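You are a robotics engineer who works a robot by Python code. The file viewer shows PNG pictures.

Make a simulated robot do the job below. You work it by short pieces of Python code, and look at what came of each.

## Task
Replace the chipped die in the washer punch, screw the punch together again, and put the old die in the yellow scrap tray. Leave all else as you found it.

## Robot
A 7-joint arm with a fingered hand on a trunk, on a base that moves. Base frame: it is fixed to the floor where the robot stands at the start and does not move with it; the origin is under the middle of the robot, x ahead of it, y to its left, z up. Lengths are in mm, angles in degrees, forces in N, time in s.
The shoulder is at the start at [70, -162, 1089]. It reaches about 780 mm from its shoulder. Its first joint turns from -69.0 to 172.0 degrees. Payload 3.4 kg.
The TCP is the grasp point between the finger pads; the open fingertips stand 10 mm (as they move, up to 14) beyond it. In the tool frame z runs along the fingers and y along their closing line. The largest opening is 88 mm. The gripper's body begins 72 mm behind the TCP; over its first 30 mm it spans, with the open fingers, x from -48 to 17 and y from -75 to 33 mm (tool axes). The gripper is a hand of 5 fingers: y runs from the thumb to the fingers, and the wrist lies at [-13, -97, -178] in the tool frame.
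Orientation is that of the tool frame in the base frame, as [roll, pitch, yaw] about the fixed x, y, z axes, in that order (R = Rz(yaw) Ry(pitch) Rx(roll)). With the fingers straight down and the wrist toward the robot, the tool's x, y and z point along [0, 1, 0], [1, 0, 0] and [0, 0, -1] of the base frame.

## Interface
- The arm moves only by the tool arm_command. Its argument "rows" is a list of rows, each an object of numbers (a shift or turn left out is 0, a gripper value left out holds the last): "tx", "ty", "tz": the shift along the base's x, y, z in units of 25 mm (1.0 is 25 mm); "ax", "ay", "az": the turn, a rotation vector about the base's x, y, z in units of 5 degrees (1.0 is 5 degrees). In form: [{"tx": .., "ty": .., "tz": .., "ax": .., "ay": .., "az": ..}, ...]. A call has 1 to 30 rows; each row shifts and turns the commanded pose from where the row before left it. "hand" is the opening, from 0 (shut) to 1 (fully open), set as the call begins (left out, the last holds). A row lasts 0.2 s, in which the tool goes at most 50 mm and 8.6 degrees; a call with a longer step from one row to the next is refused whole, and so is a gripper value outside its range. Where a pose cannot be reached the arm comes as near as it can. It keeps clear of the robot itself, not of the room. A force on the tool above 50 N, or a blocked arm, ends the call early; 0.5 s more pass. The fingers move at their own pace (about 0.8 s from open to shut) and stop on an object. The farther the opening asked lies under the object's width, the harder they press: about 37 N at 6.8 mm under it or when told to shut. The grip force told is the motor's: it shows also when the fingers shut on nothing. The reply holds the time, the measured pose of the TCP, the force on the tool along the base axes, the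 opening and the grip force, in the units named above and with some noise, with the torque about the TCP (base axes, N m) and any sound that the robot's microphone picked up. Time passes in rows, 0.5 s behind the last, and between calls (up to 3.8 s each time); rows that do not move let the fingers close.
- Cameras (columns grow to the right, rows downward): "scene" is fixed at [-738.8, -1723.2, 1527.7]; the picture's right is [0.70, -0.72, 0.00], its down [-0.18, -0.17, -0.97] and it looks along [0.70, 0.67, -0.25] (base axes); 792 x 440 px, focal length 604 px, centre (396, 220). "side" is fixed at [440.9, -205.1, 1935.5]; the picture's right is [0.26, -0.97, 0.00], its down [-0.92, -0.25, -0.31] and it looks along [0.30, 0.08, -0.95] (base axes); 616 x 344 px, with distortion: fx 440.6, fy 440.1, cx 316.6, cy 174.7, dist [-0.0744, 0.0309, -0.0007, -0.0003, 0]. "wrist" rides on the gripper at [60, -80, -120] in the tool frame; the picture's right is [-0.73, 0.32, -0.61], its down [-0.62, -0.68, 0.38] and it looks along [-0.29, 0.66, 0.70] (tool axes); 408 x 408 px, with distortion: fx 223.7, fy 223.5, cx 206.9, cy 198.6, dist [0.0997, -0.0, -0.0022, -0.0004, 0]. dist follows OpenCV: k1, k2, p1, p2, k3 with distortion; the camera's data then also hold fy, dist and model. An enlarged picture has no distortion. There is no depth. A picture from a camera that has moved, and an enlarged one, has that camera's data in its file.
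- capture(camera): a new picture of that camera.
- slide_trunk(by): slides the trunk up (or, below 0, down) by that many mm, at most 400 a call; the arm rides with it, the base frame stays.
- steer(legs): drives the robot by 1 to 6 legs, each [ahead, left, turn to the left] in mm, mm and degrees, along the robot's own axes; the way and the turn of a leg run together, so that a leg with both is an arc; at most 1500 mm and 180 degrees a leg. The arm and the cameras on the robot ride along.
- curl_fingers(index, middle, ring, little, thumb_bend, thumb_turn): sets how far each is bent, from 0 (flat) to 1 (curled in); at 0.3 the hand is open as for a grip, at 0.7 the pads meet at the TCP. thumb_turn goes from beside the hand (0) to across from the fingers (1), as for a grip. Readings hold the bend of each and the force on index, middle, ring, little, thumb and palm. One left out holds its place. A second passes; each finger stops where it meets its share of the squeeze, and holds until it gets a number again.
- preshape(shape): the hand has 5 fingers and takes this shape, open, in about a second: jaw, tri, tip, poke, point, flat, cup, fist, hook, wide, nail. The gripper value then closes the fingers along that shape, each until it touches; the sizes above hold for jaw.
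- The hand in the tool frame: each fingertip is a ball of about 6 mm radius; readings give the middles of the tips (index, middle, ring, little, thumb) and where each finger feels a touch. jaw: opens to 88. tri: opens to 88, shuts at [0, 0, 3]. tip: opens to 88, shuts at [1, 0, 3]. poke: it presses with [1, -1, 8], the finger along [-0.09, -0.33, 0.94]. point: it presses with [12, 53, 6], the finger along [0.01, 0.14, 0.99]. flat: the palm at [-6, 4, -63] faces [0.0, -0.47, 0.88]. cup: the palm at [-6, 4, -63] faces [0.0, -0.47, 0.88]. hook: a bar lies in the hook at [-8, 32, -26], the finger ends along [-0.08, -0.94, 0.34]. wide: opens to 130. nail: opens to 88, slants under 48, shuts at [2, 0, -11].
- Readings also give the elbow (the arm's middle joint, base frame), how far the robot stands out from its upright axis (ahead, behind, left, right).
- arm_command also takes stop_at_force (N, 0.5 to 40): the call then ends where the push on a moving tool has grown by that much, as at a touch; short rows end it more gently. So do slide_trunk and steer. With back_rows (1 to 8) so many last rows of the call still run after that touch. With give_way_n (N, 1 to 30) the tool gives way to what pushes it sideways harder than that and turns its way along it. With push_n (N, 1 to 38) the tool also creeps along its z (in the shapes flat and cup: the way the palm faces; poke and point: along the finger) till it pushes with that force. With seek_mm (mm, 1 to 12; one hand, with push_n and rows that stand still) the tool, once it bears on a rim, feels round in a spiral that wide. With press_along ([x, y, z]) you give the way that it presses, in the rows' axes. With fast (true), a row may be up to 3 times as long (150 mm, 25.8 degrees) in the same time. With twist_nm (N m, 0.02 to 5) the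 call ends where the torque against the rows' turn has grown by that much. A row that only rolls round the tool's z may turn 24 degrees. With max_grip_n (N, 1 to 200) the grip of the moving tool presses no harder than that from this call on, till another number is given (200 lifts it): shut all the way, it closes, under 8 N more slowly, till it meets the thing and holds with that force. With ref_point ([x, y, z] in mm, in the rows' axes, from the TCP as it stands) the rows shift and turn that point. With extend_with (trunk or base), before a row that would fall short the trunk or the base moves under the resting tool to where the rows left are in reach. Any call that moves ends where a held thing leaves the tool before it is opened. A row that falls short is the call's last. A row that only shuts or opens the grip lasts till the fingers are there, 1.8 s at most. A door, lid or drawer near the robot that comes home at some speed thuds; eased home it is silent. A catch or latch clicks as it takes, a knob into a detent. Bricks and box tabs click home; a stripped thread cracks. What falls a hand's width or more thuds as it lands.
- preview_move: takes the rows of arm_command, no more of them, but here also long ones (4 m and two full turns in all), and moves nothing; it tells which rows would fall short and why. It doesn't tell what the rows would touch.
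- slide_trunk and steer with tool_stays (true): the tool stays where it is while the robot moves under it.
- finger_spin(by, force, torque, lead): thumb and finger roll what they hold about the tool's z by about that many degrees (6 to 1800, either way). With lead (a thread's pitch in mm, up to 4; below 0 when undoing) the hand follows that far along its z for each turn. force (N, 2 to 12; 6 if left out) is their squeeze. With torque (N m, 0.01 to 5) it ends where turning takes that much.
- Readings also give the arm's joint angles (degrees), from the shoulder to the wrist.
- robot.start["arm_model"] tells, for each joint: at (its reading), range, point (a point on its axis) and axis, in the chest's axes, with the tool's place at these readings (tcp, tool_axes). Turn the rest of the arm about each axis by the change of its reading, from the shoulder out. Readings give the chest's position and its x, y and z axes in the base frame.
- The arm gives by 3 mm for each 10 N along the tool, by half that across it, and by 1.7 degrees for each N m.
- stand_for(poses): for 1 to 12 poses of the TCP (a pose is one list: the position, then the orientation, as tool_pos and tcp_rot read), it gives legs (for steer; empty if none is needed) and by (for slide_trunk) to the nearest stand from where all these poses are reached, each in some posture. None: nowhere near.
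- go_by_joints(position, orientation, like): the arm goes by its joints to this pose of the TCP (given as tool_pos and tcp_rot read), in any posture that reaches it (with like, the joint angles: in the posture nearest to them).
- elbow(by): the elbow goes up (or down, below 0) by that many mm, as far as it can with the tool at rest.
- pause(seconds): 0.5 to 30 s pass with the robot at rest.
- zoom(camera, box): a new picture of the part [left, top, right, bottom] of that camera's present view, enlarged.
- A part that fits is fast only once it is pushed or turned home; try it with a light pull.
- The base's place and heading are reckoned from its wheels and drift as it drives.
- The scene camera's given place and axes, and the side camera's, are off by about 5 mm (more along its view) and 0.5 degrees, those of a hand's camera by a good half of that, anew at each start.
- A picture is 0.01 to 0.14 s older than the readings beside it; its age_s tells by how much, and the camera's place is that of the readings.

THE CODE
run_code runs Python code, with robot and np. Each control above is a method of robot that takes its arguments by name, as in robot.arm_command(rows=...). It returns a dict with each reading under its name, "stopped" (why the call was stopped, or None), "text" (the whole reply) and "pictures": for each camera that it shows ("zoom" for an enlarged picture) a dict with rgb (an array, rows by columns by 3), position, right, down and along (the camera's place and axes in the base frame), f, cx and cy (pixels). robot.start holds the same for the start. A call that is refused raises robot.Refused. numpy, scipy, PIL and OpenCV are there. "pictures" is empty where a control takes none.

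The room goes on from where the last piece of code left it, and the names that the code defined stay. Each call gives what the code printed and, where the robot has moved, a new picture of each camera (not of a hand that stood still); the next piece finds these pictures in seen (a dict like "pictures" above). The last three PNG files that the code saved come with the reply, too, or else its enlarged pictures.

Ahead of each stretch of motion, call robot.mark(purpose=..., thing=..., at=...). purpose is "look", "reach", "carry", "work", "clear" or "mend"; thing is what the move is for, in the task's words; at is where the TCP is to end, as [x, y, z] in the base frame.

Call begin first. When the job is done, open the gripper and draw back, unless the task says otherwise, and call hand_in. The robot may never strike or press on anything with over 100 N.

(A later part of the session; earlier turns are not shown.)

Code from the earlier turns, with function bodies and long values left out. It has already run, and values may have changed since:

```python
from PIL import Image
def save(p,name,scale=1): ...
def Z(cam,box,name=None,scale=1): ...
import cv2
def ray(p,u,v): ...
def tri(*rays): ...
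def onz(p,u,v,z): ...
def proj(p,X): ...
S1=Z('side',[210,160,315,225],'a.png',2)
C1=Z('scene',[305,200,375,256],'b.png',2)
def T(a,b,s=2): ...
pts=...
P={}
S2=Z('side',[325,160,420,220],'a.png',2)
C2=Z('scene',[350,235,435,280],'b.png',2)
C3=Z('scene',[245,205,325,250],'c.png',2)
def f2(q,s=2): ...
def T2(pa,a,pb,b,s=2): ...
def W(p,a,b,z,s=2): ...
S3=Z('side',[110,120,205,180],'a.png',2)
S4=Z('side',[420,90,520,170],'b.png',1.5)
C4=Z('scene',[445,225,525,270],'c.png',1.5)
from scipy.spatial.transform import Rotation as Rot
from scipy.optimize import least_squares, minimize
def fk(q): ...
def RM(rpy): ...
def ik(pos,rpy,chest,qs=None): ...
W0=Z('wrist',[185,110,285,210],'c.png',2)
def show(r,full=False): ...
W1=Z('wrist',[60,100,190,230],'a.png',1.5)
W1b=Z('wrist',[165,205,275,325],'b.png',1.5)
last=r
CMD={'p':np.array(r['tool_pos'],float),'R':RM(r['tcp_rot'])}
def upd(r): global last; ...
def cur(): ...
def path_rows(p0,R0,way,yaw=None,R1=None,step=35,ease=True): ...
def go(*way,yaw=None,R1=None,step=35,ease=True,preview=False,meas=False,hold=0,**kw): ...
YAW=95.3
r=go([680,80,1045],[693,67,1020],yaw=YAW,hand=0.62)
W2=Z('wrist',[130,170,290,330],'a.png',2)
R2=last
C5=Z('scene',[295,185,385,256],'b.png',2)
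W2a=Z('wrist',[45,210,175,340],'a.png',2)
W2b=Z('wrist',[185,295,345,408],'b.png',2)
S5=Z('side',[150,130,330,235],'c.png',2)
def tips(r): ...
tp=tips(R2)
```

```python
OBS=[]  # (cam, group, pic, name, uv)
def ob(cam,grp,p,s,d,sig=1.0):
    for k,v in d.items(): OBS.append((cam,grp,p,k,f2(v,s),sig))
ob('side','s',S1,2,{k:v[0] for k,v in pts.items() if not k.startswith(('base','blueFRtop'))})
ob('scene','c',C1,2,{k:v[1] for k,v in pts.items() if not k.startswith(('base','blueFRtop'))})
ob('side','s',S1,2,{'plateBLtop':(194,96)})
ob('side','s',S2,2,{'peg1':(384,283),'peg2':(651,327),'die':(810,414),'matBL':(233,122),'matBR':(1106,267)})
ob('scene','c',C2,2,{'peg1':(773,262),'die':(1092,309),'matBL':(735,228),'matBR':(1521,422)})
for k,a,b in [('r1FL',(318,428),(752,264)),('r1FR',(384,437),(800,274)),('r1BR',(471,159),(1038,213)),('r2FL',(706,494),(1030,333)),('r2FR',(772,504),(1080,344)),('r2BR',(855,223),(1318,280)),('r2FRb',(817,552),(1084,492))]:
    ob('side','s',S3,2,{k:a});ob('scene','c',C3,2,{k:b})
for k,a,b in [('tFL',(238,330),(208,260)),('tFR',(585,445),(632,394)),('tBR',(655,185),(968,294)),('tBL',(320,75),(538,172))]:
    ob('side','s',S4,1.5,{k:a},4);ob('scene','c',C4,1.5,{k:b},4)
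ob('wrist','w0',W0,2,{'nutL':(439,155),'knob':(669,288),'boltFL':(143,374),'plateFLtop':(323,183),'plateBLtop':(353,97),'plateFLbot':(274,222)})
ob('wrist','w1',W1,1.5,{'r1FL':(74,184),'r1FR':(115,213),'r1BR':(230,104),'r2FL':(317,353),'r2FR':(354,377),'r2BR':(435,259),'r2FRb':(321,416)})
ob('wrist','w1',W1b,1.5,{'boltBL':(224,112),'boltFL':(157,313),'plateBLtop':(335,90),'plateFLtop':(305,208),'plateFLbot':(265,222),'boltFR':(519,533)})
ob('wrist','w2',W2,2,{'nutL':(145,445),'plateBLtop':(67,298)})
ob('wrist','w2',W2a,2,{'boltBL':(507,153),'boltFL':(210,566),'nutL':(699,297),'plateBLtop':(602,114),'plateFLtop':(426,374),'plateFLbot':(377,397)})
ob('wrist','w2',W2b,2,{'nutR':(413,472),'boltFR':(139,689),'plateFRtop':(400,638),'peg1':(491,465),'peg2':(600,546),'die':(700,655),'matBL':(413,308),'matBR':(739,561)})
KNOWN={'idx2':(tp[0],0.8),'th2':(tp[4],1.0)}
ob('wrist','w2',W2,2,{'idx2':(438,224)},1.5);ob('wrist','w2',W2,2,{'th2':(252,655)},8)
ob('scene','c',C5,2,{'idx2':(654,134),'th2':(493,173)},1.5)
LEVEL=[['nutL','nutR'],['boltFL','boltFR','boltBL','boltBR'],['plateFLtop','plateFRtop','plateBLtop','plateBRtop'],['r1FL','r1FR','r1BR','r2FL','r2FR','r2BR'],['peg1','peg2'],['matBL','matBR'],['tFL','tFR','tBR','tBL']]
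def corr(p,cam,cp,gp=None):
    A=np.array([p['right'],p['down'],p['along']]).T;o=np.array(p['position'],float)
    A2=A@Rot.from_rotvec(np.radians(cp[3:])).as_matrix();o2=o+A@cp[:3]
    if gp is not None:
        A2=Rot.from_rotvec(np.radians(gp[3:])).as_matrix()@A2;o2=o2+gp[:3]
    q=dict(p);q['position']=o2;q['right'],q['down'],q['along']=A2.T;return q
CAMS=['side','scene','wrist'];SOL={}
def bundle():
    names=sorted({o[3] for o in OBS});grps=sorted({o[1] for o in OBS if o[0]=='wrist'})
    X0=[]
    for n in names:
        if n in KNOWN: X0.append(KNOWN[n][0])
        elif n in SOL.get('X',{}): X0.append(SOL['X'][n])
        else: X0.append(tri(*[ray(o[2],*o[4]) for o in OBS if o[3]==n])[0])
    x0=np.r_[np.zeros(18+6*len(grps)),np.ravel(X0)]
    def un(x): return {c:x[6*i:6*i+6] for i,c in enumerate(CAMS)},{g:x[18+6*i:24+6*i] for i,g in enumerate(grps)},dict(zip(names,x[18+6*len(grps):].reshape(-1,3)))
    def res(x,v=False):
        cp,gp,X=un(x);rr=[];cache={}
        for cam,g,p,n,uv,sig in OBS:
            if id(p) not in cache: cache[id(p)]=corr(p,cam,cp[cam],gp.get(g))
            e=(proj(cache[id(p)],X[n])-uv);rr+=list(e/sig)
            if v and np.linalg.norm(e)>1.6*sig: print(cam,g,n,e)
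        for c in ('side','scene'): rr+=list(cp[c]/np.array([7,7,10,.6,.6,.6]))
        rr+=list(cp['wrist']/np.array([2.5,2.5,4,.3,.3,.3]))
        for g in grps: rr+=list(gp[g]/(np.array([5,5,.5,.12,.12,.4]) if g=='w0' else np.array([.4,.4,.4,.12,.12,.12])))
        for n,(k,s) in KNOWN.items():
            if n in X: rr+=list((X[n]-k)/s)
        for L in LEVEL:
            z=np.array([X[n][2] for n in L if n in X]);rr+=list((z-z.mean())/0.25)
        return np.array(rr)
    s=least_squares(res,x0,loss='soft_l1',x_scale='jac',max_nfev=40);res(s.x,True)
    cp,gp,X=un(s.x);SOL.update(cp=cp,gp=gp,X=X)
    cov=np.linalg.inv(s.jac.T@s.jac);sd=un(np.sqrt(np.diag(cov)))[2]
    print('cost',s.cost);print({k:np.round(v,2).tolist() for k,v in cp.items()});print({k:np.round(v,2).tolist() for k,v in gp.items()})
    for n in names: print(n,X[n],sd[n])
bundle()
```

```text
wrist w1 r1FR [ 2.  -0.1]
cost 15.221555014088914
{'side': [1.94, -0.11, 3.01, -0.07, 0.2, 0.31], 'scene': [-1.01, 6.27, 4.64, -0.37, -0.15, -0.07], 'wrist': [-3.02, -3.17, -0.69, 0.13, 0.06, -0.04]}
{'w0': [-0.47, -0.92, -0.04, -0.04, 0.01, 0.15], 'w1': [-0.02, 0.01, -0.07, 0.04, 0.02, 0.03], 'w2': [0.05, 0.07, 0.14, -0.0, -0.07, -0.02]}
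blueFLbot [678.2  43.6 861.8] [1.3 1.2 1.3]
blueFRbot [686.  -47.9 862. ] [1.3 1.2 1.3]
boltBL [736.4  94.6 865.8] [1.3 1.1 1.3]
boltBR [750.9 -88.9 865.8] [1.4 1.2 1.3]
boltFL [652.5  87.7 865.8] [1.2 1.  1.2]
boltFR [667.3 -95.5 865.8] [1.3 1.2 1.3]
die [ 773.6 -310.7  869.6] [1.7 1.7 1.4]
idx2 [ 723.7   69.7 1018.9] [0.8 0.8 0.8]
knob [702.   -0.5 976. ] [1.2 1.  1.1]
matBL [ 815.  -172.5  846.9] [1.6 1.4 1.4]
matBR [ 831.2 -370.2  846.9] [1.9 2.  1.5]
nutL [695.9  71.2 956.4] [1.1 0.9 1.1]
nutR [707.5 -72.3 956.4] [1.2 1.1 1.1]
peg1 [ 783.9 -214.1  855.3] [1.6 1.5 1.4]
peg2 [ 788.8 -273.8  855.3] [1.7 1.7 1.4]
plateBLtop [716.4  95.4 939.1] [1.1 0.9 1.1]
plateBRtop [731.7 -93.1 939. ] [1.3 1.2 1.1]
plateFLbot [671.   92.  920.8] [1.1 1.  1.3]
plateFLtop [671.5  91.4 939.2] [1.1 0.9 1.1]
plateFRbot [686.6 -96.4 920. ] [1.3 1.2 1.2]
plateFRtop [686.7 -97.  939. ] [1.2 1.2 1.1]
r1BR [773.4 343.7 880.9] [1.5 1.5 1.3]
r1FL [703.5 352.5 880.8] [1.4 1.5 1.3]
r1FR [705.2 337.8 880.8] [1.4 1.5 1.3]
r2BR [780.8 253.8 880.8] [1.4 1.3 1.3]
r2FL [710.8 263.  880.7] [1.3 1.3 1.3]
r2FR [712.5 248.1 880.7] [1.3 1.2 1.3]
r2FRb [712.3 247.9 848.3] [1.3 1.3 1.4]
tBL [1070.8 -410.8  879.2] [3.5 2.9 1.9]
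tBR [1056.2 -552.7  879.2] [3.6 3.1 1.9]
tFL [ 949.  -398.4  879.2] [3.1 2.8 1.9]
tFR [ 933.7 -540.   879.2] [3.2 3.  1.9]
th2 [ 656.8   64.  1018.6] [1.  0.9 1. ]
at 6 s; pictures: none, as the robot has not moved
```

```python
X=SOL['X']
def wz(box,name=None,s=2):
    p=Z('wrist',box,name,s);return corr(p,'wrist',SOL['cp']['wrist'])
def sz(box,name=None,s=2):
    p=Z('side',box,name,s);return corr(p,'side',SOL['cp']['side'])
def cz(box,name=None,s=2):
    p=Z('scene',box,name,s);return corr(p,'scene',SOL['cp']['scene'])
YAW=94.6
robot.mark(purpose='reach',thing='left nut of the washer punch',at=[696,71,954])
r=go([696.3,71,1000],[696.3,71,954],yaw=YAW,meas=True,step=22,hand=0.54);print(r['fingertips'])
W3=wz([150,190,270,310],'a.png');R3=last
C6=cz([300,190,370,240],'b.png',1.5)
print([ (proj(W3,t)+.5)*2-.5 for t in tips(last)[[0,4]]],(proj(W3,X['nutL'])+.5)*2-.5)
```

```text
t 7.4 pos [696.6, 71.4, 952.0] rot [-179.7, -0.4, 94.8] F [-0.1, 0.0, 0.1] M [0.02, -0.02, 0.01] w 45.8 g 0.0 ff [0.1, 0.0, 0.0, 0.0, 0.1, 0.1] stop None
    ["joints allow a turn about the tool's z of: [100.0, -60.0]"]
[[0.3, 28.8, 2.5], [-8.1, -2.7, -39.8], [-21.2, -6.0, -46.0], [-30.6, -6.6, -52.1], [-0.1, -30.2, 2.2]]
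[array([448.1, 180.6]), array([258. , 667.3])] [407.2 378.9]
at 7 s; pictures: scene, wrist, side, a.png, b.png
```

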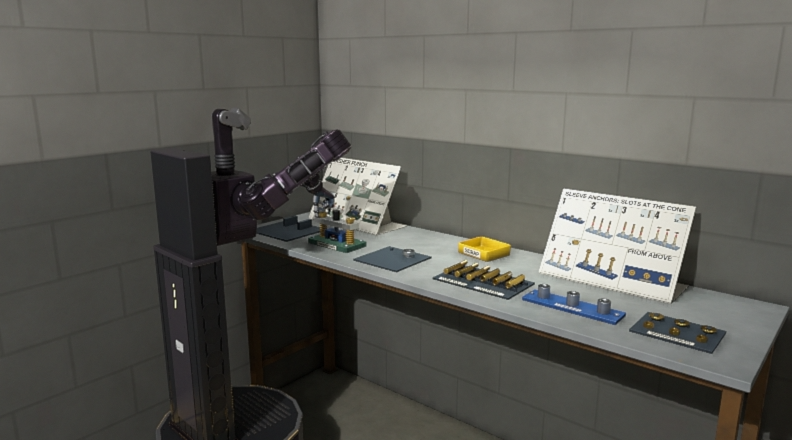

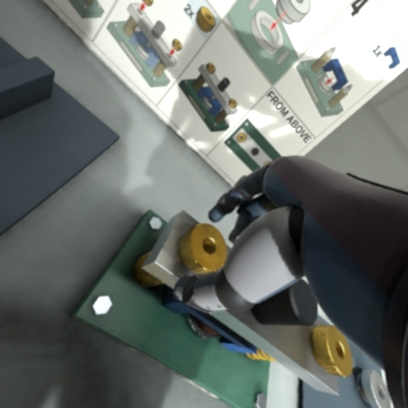

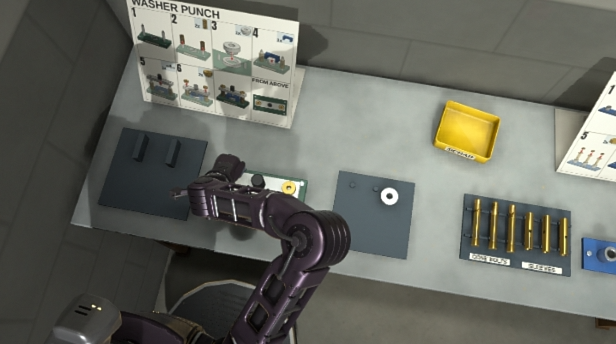

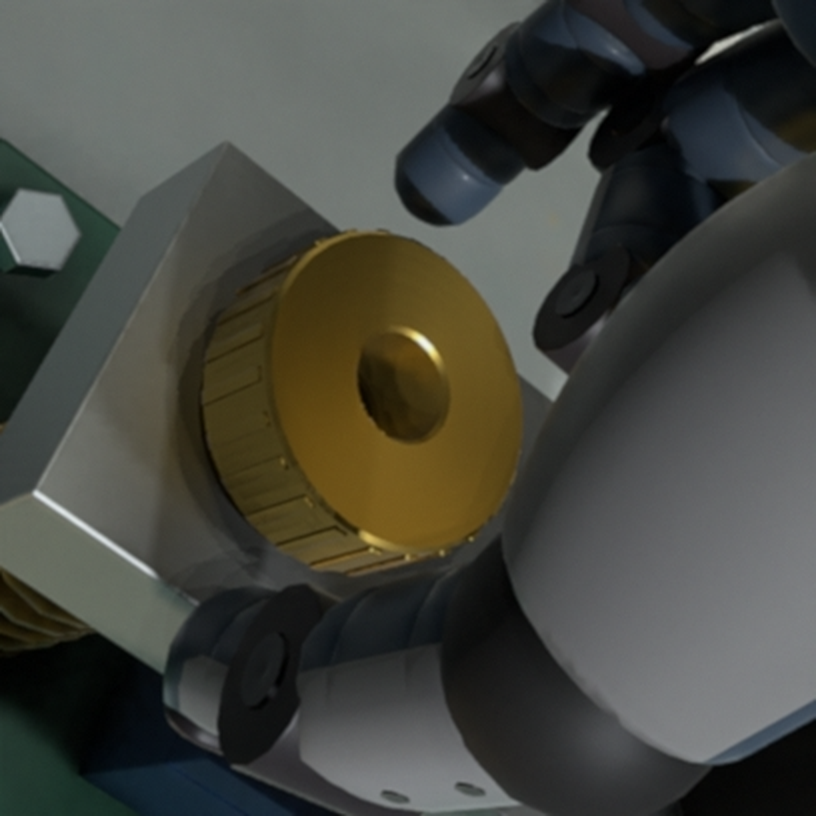

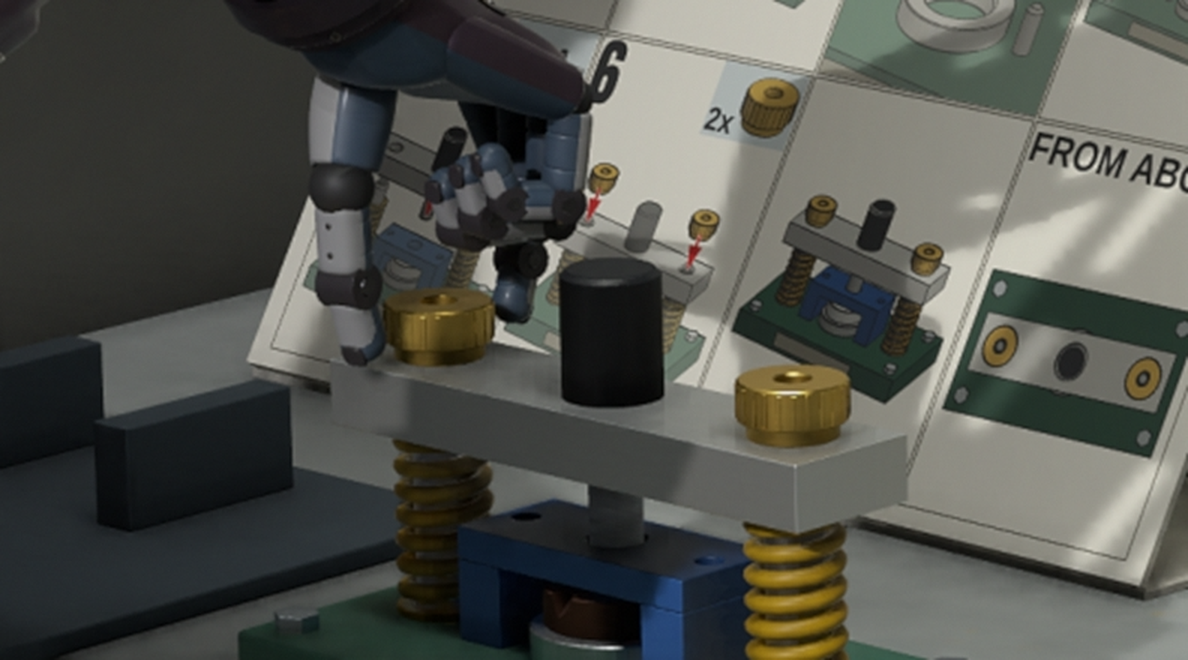

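```python
NB=[312,200,352,230]
Ca=cz(NB)
robot.mark(purpose='work',thing='left nut of the washer punch',at=[696,71,955])
r=upd(robot.finger_spin(by=-360,force=8,lead=-2));show(r,True)
Cb=cz(NB)
Image.fromarray(np.vstack([Ca['rgb'],Cb['rgb']]).astype('uint8')).save('a.png')
W4=wz([150,190,270,310],'b.png')
```

```text
time_s: 57.1
tool_pos: [695.5, 70.8, 957.1]
tcp_rot: [-179.9, 0.0, 95.0]
wrist_force: [-1.3, 0.6, 0.1]
mean force: [0.11, 0.01, -0.15]
moment: [-0.02, 0.03, 0.03]
gripper_width: 33.7
gripper_force: 0.1
shape: tip
bend: [0.53, 0.93, 0.95, 0.97, 0.55, 1.0]
finger forces: [0.0, 0.0, 0.1, 0.0, 0.0, 0.0]
fingertips: [[0.2, 24.2, 3.9], [-6.8, -2.6, -40.2], [-20.7, -5.4, -46.9], [-31.7, -6.9, -54.0], [0.7, -24.5, 2.3]]
joint angles: [133.5, 19.7, -128.9, 124.6, -108.3, 53.8, -75.5]
elbow: [543.3, -160.3, 1278.5]
trunk travel left (down, up): [-573.0, 367.0]
robot x, y, heading: [243.4, 85.7, -0.0]
stands out: [495.0, 261.0, 261.0, 314.0]
chest position: [243.5, 83.2, 1085.9]
chest axes: [[1.0, -0.001, -0.0007], [0.001, 1.0, 0.0011], [0.0007, -0.0011, 1.0]]
fingers rolled: -360.0
strokes: 5
at 57 s; pictures: scene, wrist, side, a.png, b.png
```

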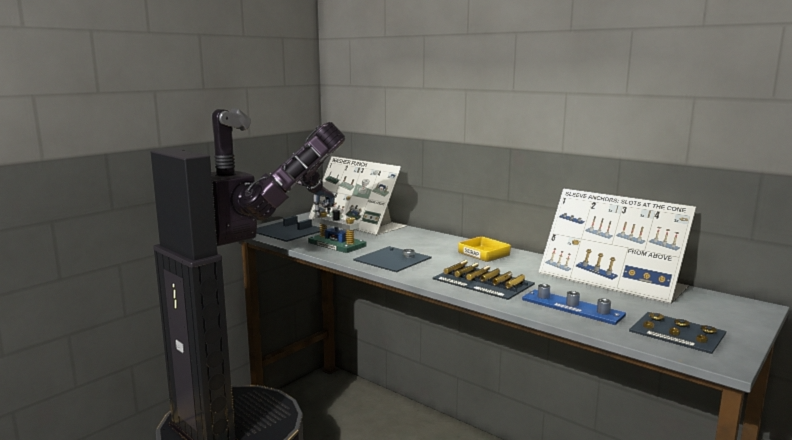

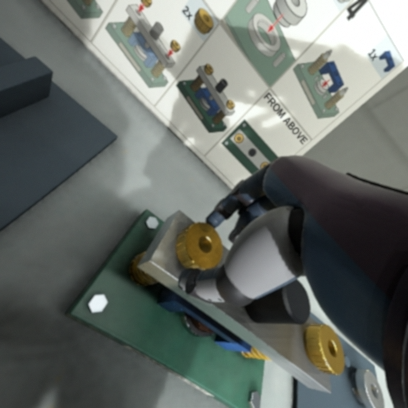

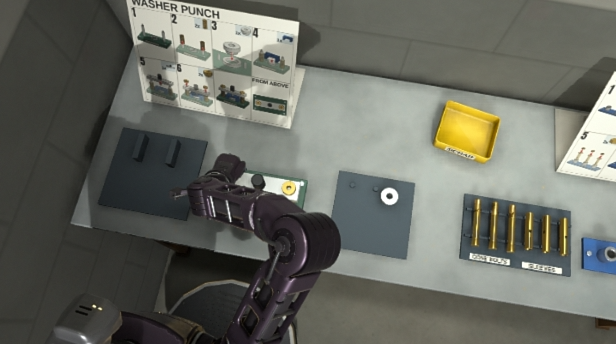

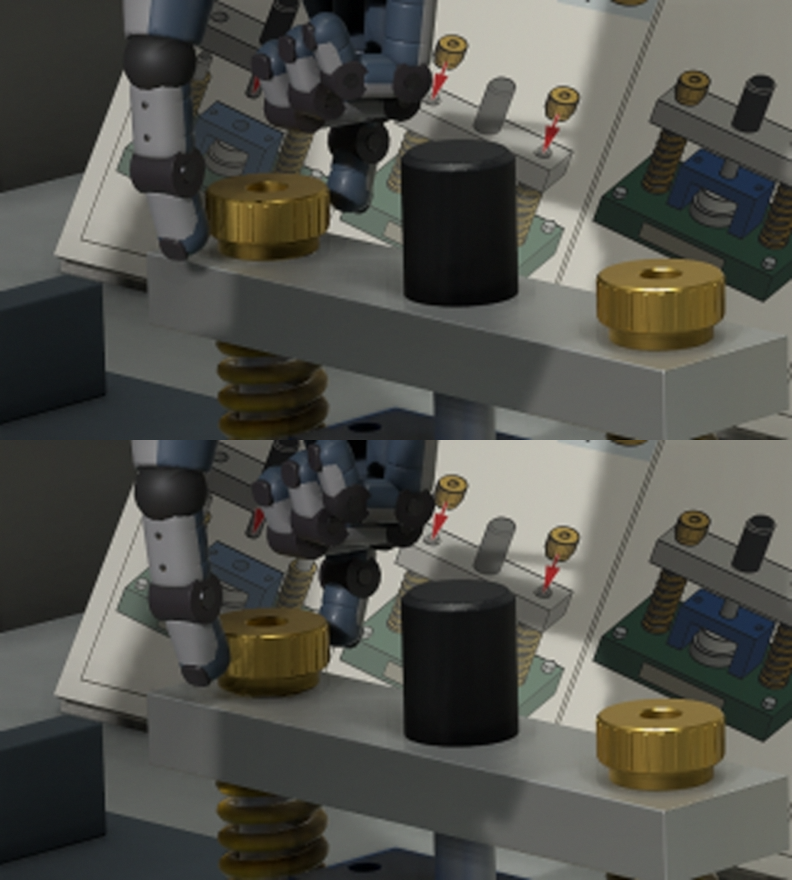

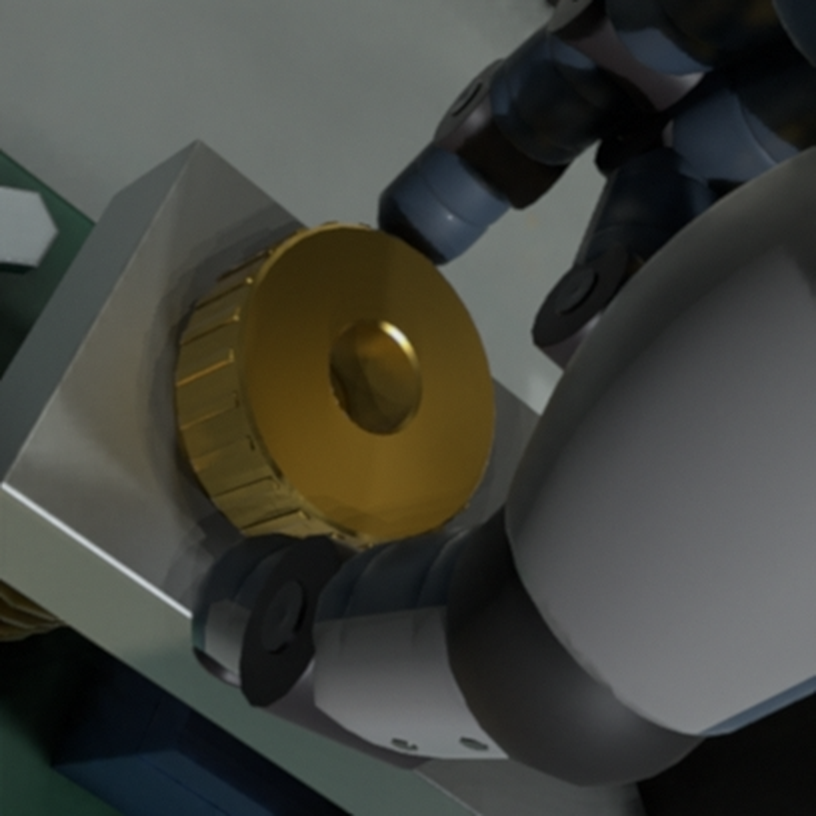

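```python
def shift(pa,pb,box,rng=25):
    a=cv2.cvtColor(pa['rgb'].astype('uint8'),cv2.COLOR_RGB2LAB).astype('float32');b=cv2.cvtColor(pb['rgb'].astype('uint8'),cv2.COLOR_RGB2LAB).astype('float32')
    l,t,r_,bt=box;T_=a[t:bt,l:r_];S_=b[t-rng:bt+rng,l-rng:r_+rng]
    m=cv2.matchTemplate(S_,T_,cv2.TM_CCOEFF_NORMED);j,i=np.unravel_index(m.argmax(),m.shape)
    def sub(u,v,w): return 0.5*(u-w)/(u-2*v+w)
    return np.round([i-rng+sub(*m[j,i-1:i+2]),j-rng+sub(*m[j-1:j+2,i]),m.max()],2).tolist()
sc=Ca['f']/((X['nutL']-Ca['position'])@Ca['along'])*0.97
print(sc,shift(Ca,Cb,(240,168,300,205)),shift(Ca,Cb,(235,225,320,250)),shift(Ca,Cb,(620,255,700,300)),shift(Ca,Cb,(140,262,200,335)))
a=np.hstack([Ca['rgb'][150:300,130:380],Cb['rgb'][150:300,130:380]])
Image.fromarray(a.astype('uint8')).resize((1500,450),Image.LANCZOS).save('a.png')
```

```text
3.6661626014724913 [0.21, -5.68, 0.66] [-2.46, -5.41, 0.78] [-0.04, -0.01, 1.0] [0.16, 0.39, 0.83]
at 57 s; pictures: a.png
```

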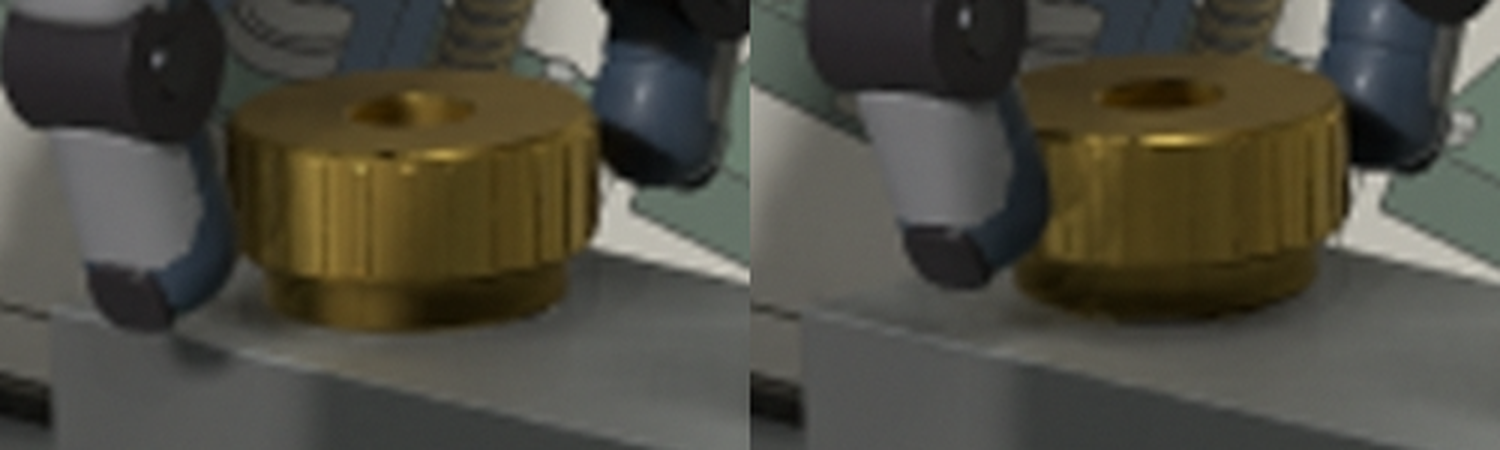

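```python
r=upd(robot.finger_spin(by=-1800,force=7,lead=-1.4));show(r);print(r['fingertips'])
Cc=cz(NB,'a.png',1.5)
W5=wz([150,190,270,310],'b.png')
```

```text
t 119.3 pos [695.2, 72.5, 957.8] rot [-179.8, 0.3, 115.2] F [-0.2, 0.8, -0.4] M [0.02, 0.01, -0.01] w 36.5 g 0.1 ff [0.0, 0.0, 0.0, 0.0, 0.0, 0.1] stop None
    ['mean force: [0.05, 0.33, -0.07]', 'fingers rolled: -380.0', 'strokes: 6']
[[0.0, 23.5, 2.0], [-6.8, -2.6, -40.2], [-20.7, -5.4, -46.9], [-31.7, -6.9, -54.0], [-0.4, -24.7, 1.6]]
at 119 s; pictures: scene, wrist, side, a.png, b.png
```

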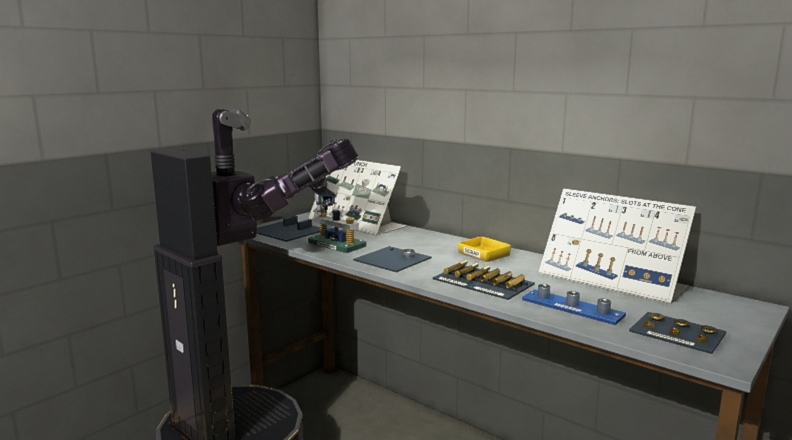

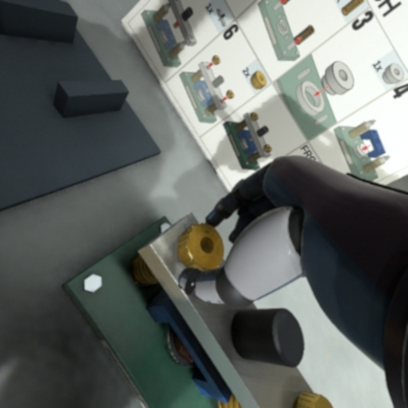

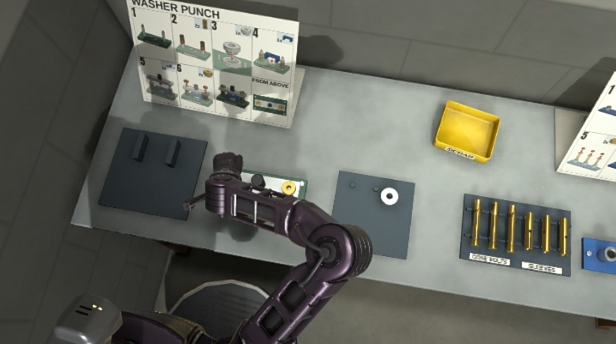

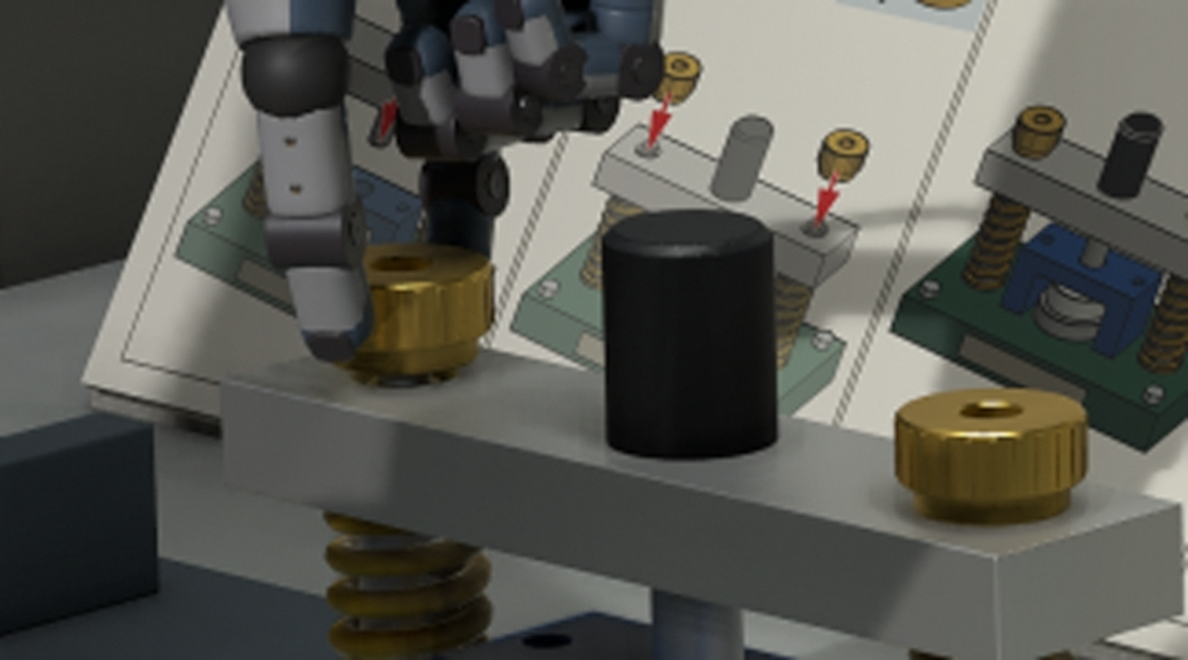

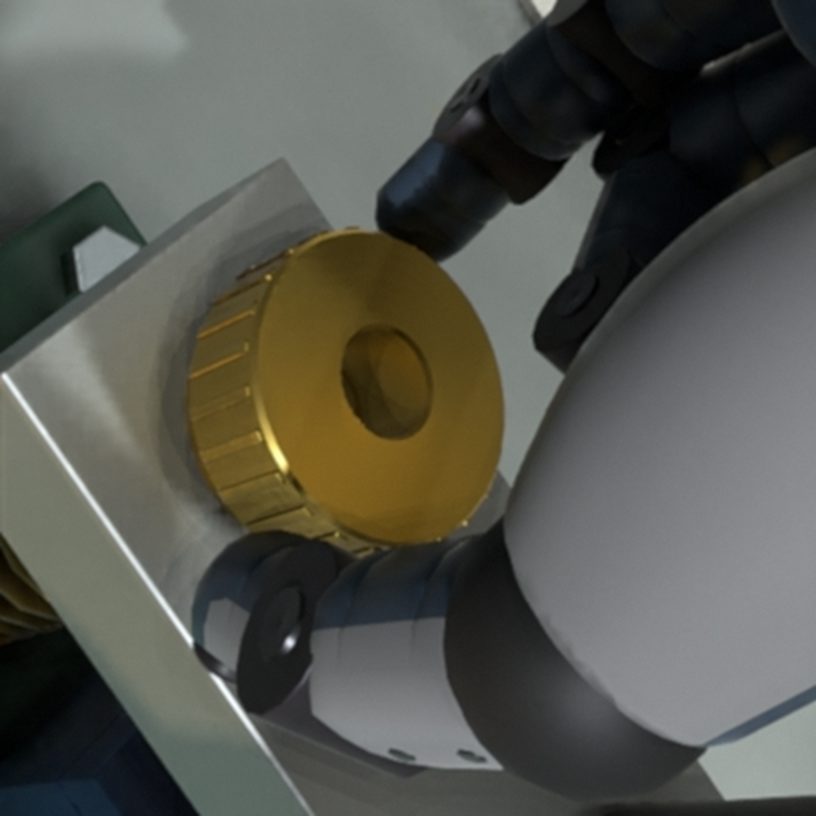

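```python
print(r['text'][-400:]);print(shift(Cb,Cc,(250,160,300,200)))
r=upd(robot.finger_spin(by=-1800,force=7,lead=-1.5));show(r);print(r['fingertips'])
Cd=cz(NB,'a.png',1.5)
W5=wz([150,190,270,310],'b.png')
```

```text
, [-0.4, -24.7, 1.6]]
joint angles: [124.1, 30.9, -119.0, 124.2, -109.7, 52.0, -102.7]
elbow: [551.4, -216.4, 1229.4]
trunk travel left (down, up): [-573.0, 367.0]
robot x, y, heading: [243.4, 85.7, -0.0]
stands out: [495.0, 261.0, 261.0, 371.0]
chest position: [243.6, 83.0, 1085.9]
chest axes: [[1.0, -0.001, -0.0008], [0.001, 1.0, 0.0013], [0.0008, -0.0013, 1.0]]
fingers rolled: -380.0
strokes: 6
[0.65, -5.23, 0.72]
t 184.4 pos [694.6, 70.6, 961.1] rot [-180.0, 0.4, 135.3] F [0.3, 0.2, -0.5] M [0.01, 0.04, -0.01] w 36.1 g 0.1 ff [0.0, 0.0, 0.1, 0.1, 0.1, 0.1] stop None
    ['mean force: [0.05, 0.47, -0.39]', 'fingers rolled: -500.0', 'strokes: 6']
[[-0.2, 25.1, 4.1], [-6.7, -3.9, -40.2], [-20.7, -5.4, -46.9], [-29.8, -6.7, -51.8], [-1.0, -25.1, 2.1]]
at 184 s; pictures: scene, wrist, side, a.png, b.png
```

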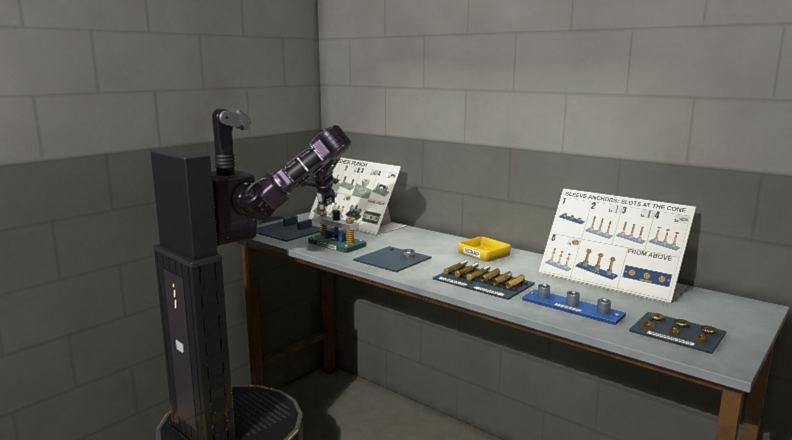

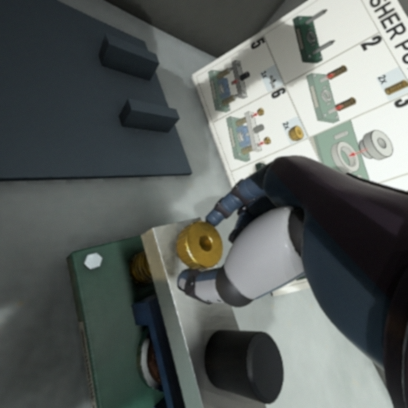

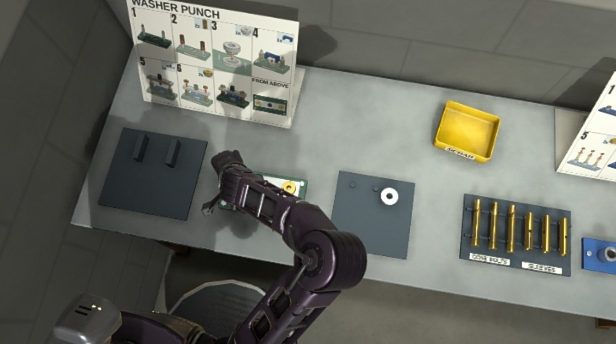

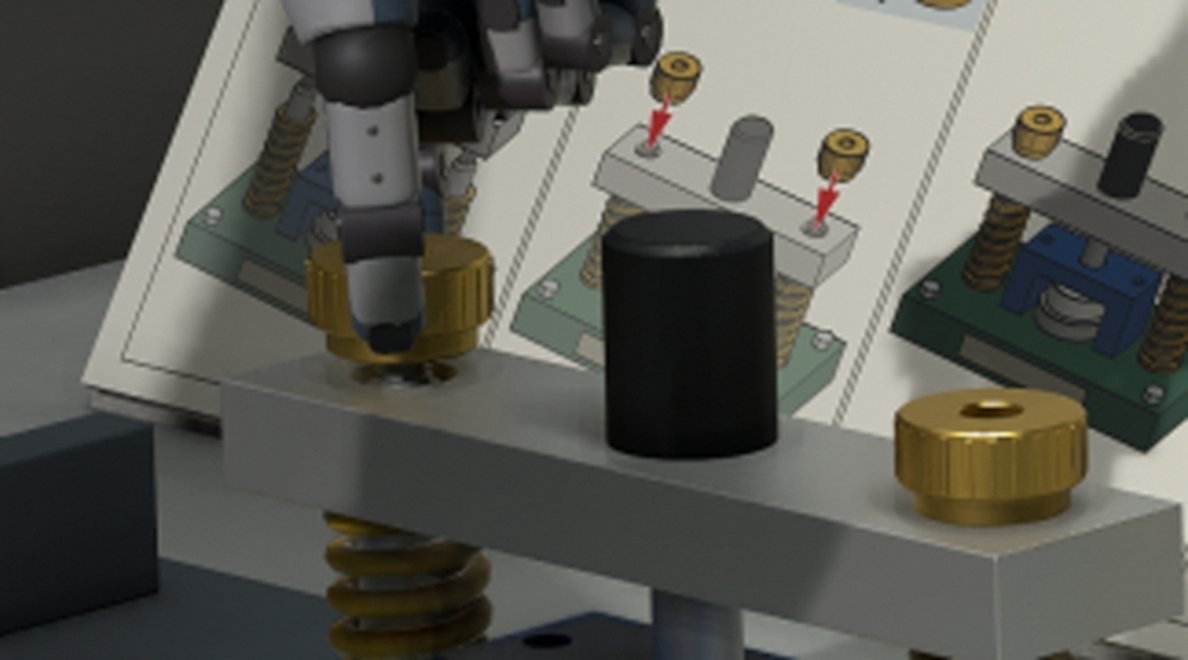

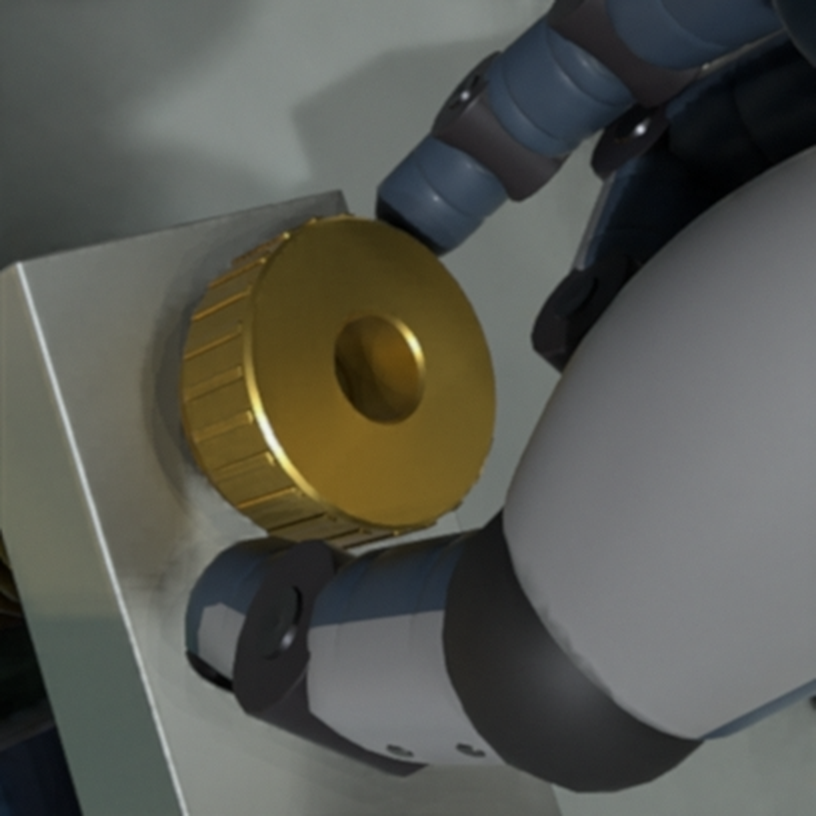

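```python
r=go([696,71,959.5],yaw=YAW,meas=True)
r=upd(robot.finger_spin(by=-400,force=7,lead=-1.5));show(r);print(r['fingertips'])
Ce=cz(NB,'a.png',1.5)
W5=wz([150,190,270,310],'b.png')
```

```text
t 186.7 pos [696.0, 73.6, 959.1] rot [-179.9, -0.1, 94.4] F [0.6, -0.2, -0.4] M [0.0, 0.0, 0.04] w 36.1 g 0.1 ff [0.0, 0.1, 0.0, 0.0, 0.1, 0.1] stop None
    ["joints allow a turn about the tool's z of: [100.0, -40.0]"]
t 223.0 pos [694.2, 71.8, 966.5] rot [179.5, 0.3, 135.2] F [-0.5, 0.5, -1.1] M [-0.04, -0.03, 0.01] w 24.2 g 7.0 ff [6.8, 0.1, 0.0, 0.0, 6.8, 0.0] stop it has come off its thread and is still held
    ['touch: [[-0.1, 14.2, 3.9], -, -, -, [-0.2, -17.1, 1.1]]', 'fingers rolled: -340.0', 'strokes: 4', 'stopped: it has come off its thread and is still held']
[[0.2, 17.7, 4.8], [-6.4, -2.5, -48.6], [-20.5, -4.3, -55.1], [-31.7, -4.5, -58.9], [-0.4, -21.3, 1.9]]
at 223 s; pictures: scene, wrist, side, a.png, b.png
```

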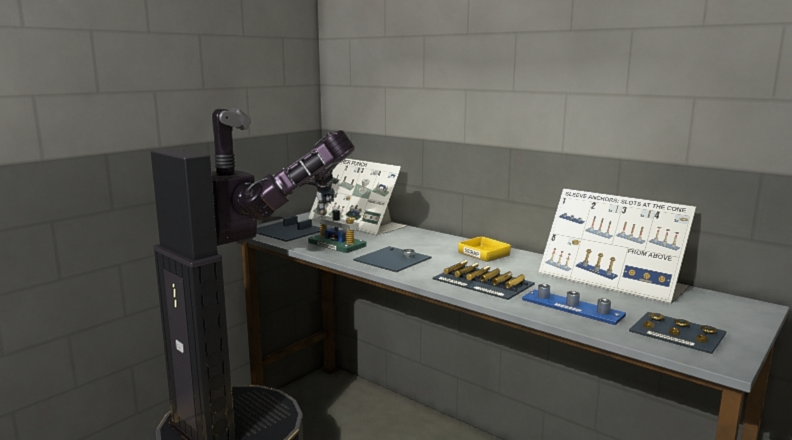

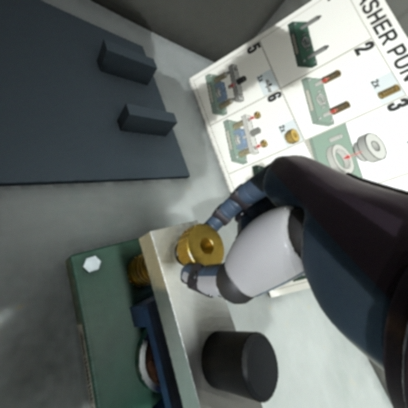

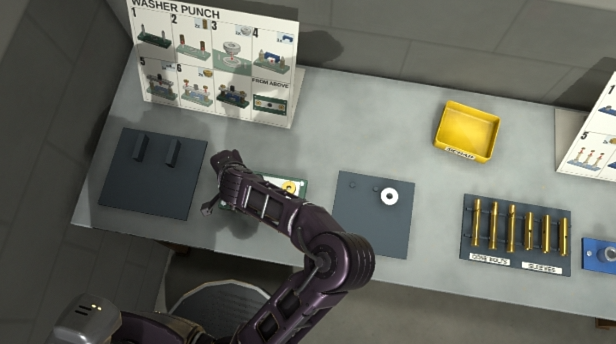

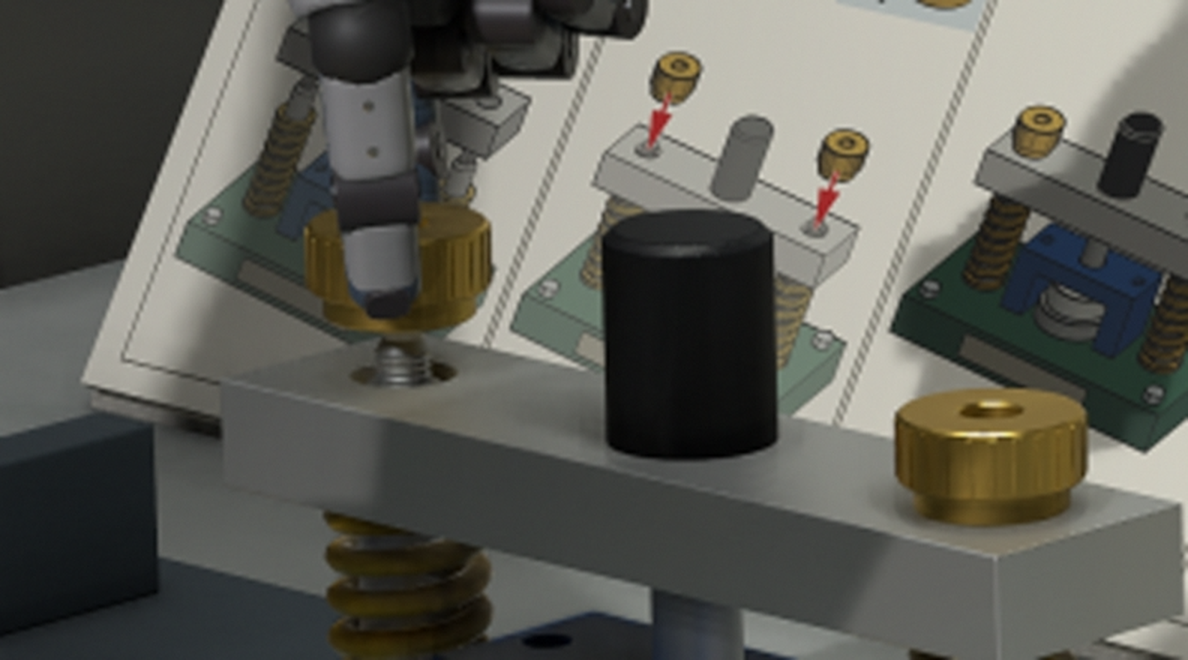

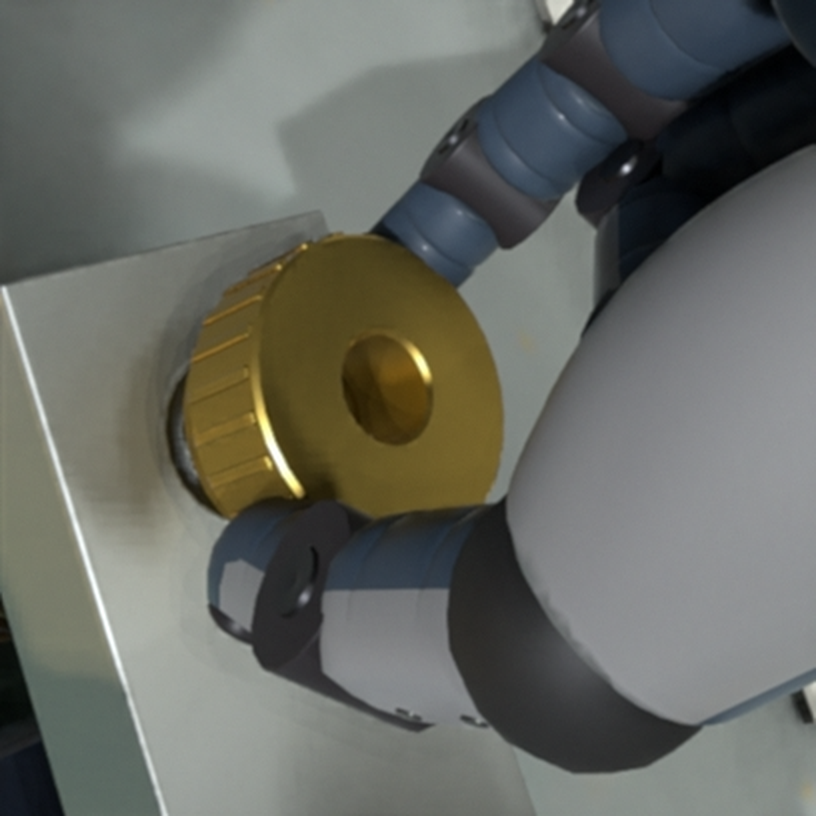

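```python
W5R=last
NL=np.array([640,210.])
robot.mark(purpose='carry',thing='left nut to the left mat',at=[640,210,865])
p=cur()[0]
r=go([p[0],p[1],982],[680,120,985],[648,195,940],[*NL,900],[*NL,876],yaw=YAW,meas=True,step=30)
r=go([*NL,858],meas=True,step=4,ease=False,stop_at_force=2.0)
print(r['fingertips'])
W6=wz([150,190,270,310],'b.png');C7=cz([255,200,335,250],'a.png',1.5)
```

```text
t 226.2 pos [640.9, 209.9, 874.3] rot [-180.0, -0.2, 94.8] F [-0.7, -0.1, -0.7] M [0.01, 0.02, 0.0] w 27.9 g 37.2 ff [27.3, 0.0, 0.0, 0.0, 27.2, 0.0] stop None
    ['touch: [[-1.4, 24.3, 2.1], -, -, -, [-1.5, -7.4, 0.7]]', "joints allow a turn about the tool's z of: [40.0, -70.0]"]
t 228.0 pos [641.1, 209.9, 862.6] rot [-180.0, -0.2, 94.8] F [0.5, -0.8, -0.4] M [-0.03, -0.02, 0.02] w 28.0 g 36.8 ff [27.2, 0.1, 0.0, 0.0, 27.3, 0.1] stop stopped in row 5: the force on the tool changed by as much as was asked; the commanded pose now lies on the row's line, as far along as the tool got
    ['touch: [[-0.7, 24.2, 1.7], -, -, -, [-1.4, -7.9, -0.2]]', "joints allow a turn about the tool's z of: [40.0, -70.0]", "stopped in row 5: the force on the tool changed by as much as was asked; the commanded pose now lies on the row's line, as far along as the tool got"]
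[[-1.0, 25.4, 1.4], [-6.4, -2.5, -48.6], [-20.5, -4.3, -55.1], [-31.7, -4.5, -58.9], [-1.3, -9.6, -0.6]]
at 228 s; pictures: scene, wrist, side, b.png, a.png
```

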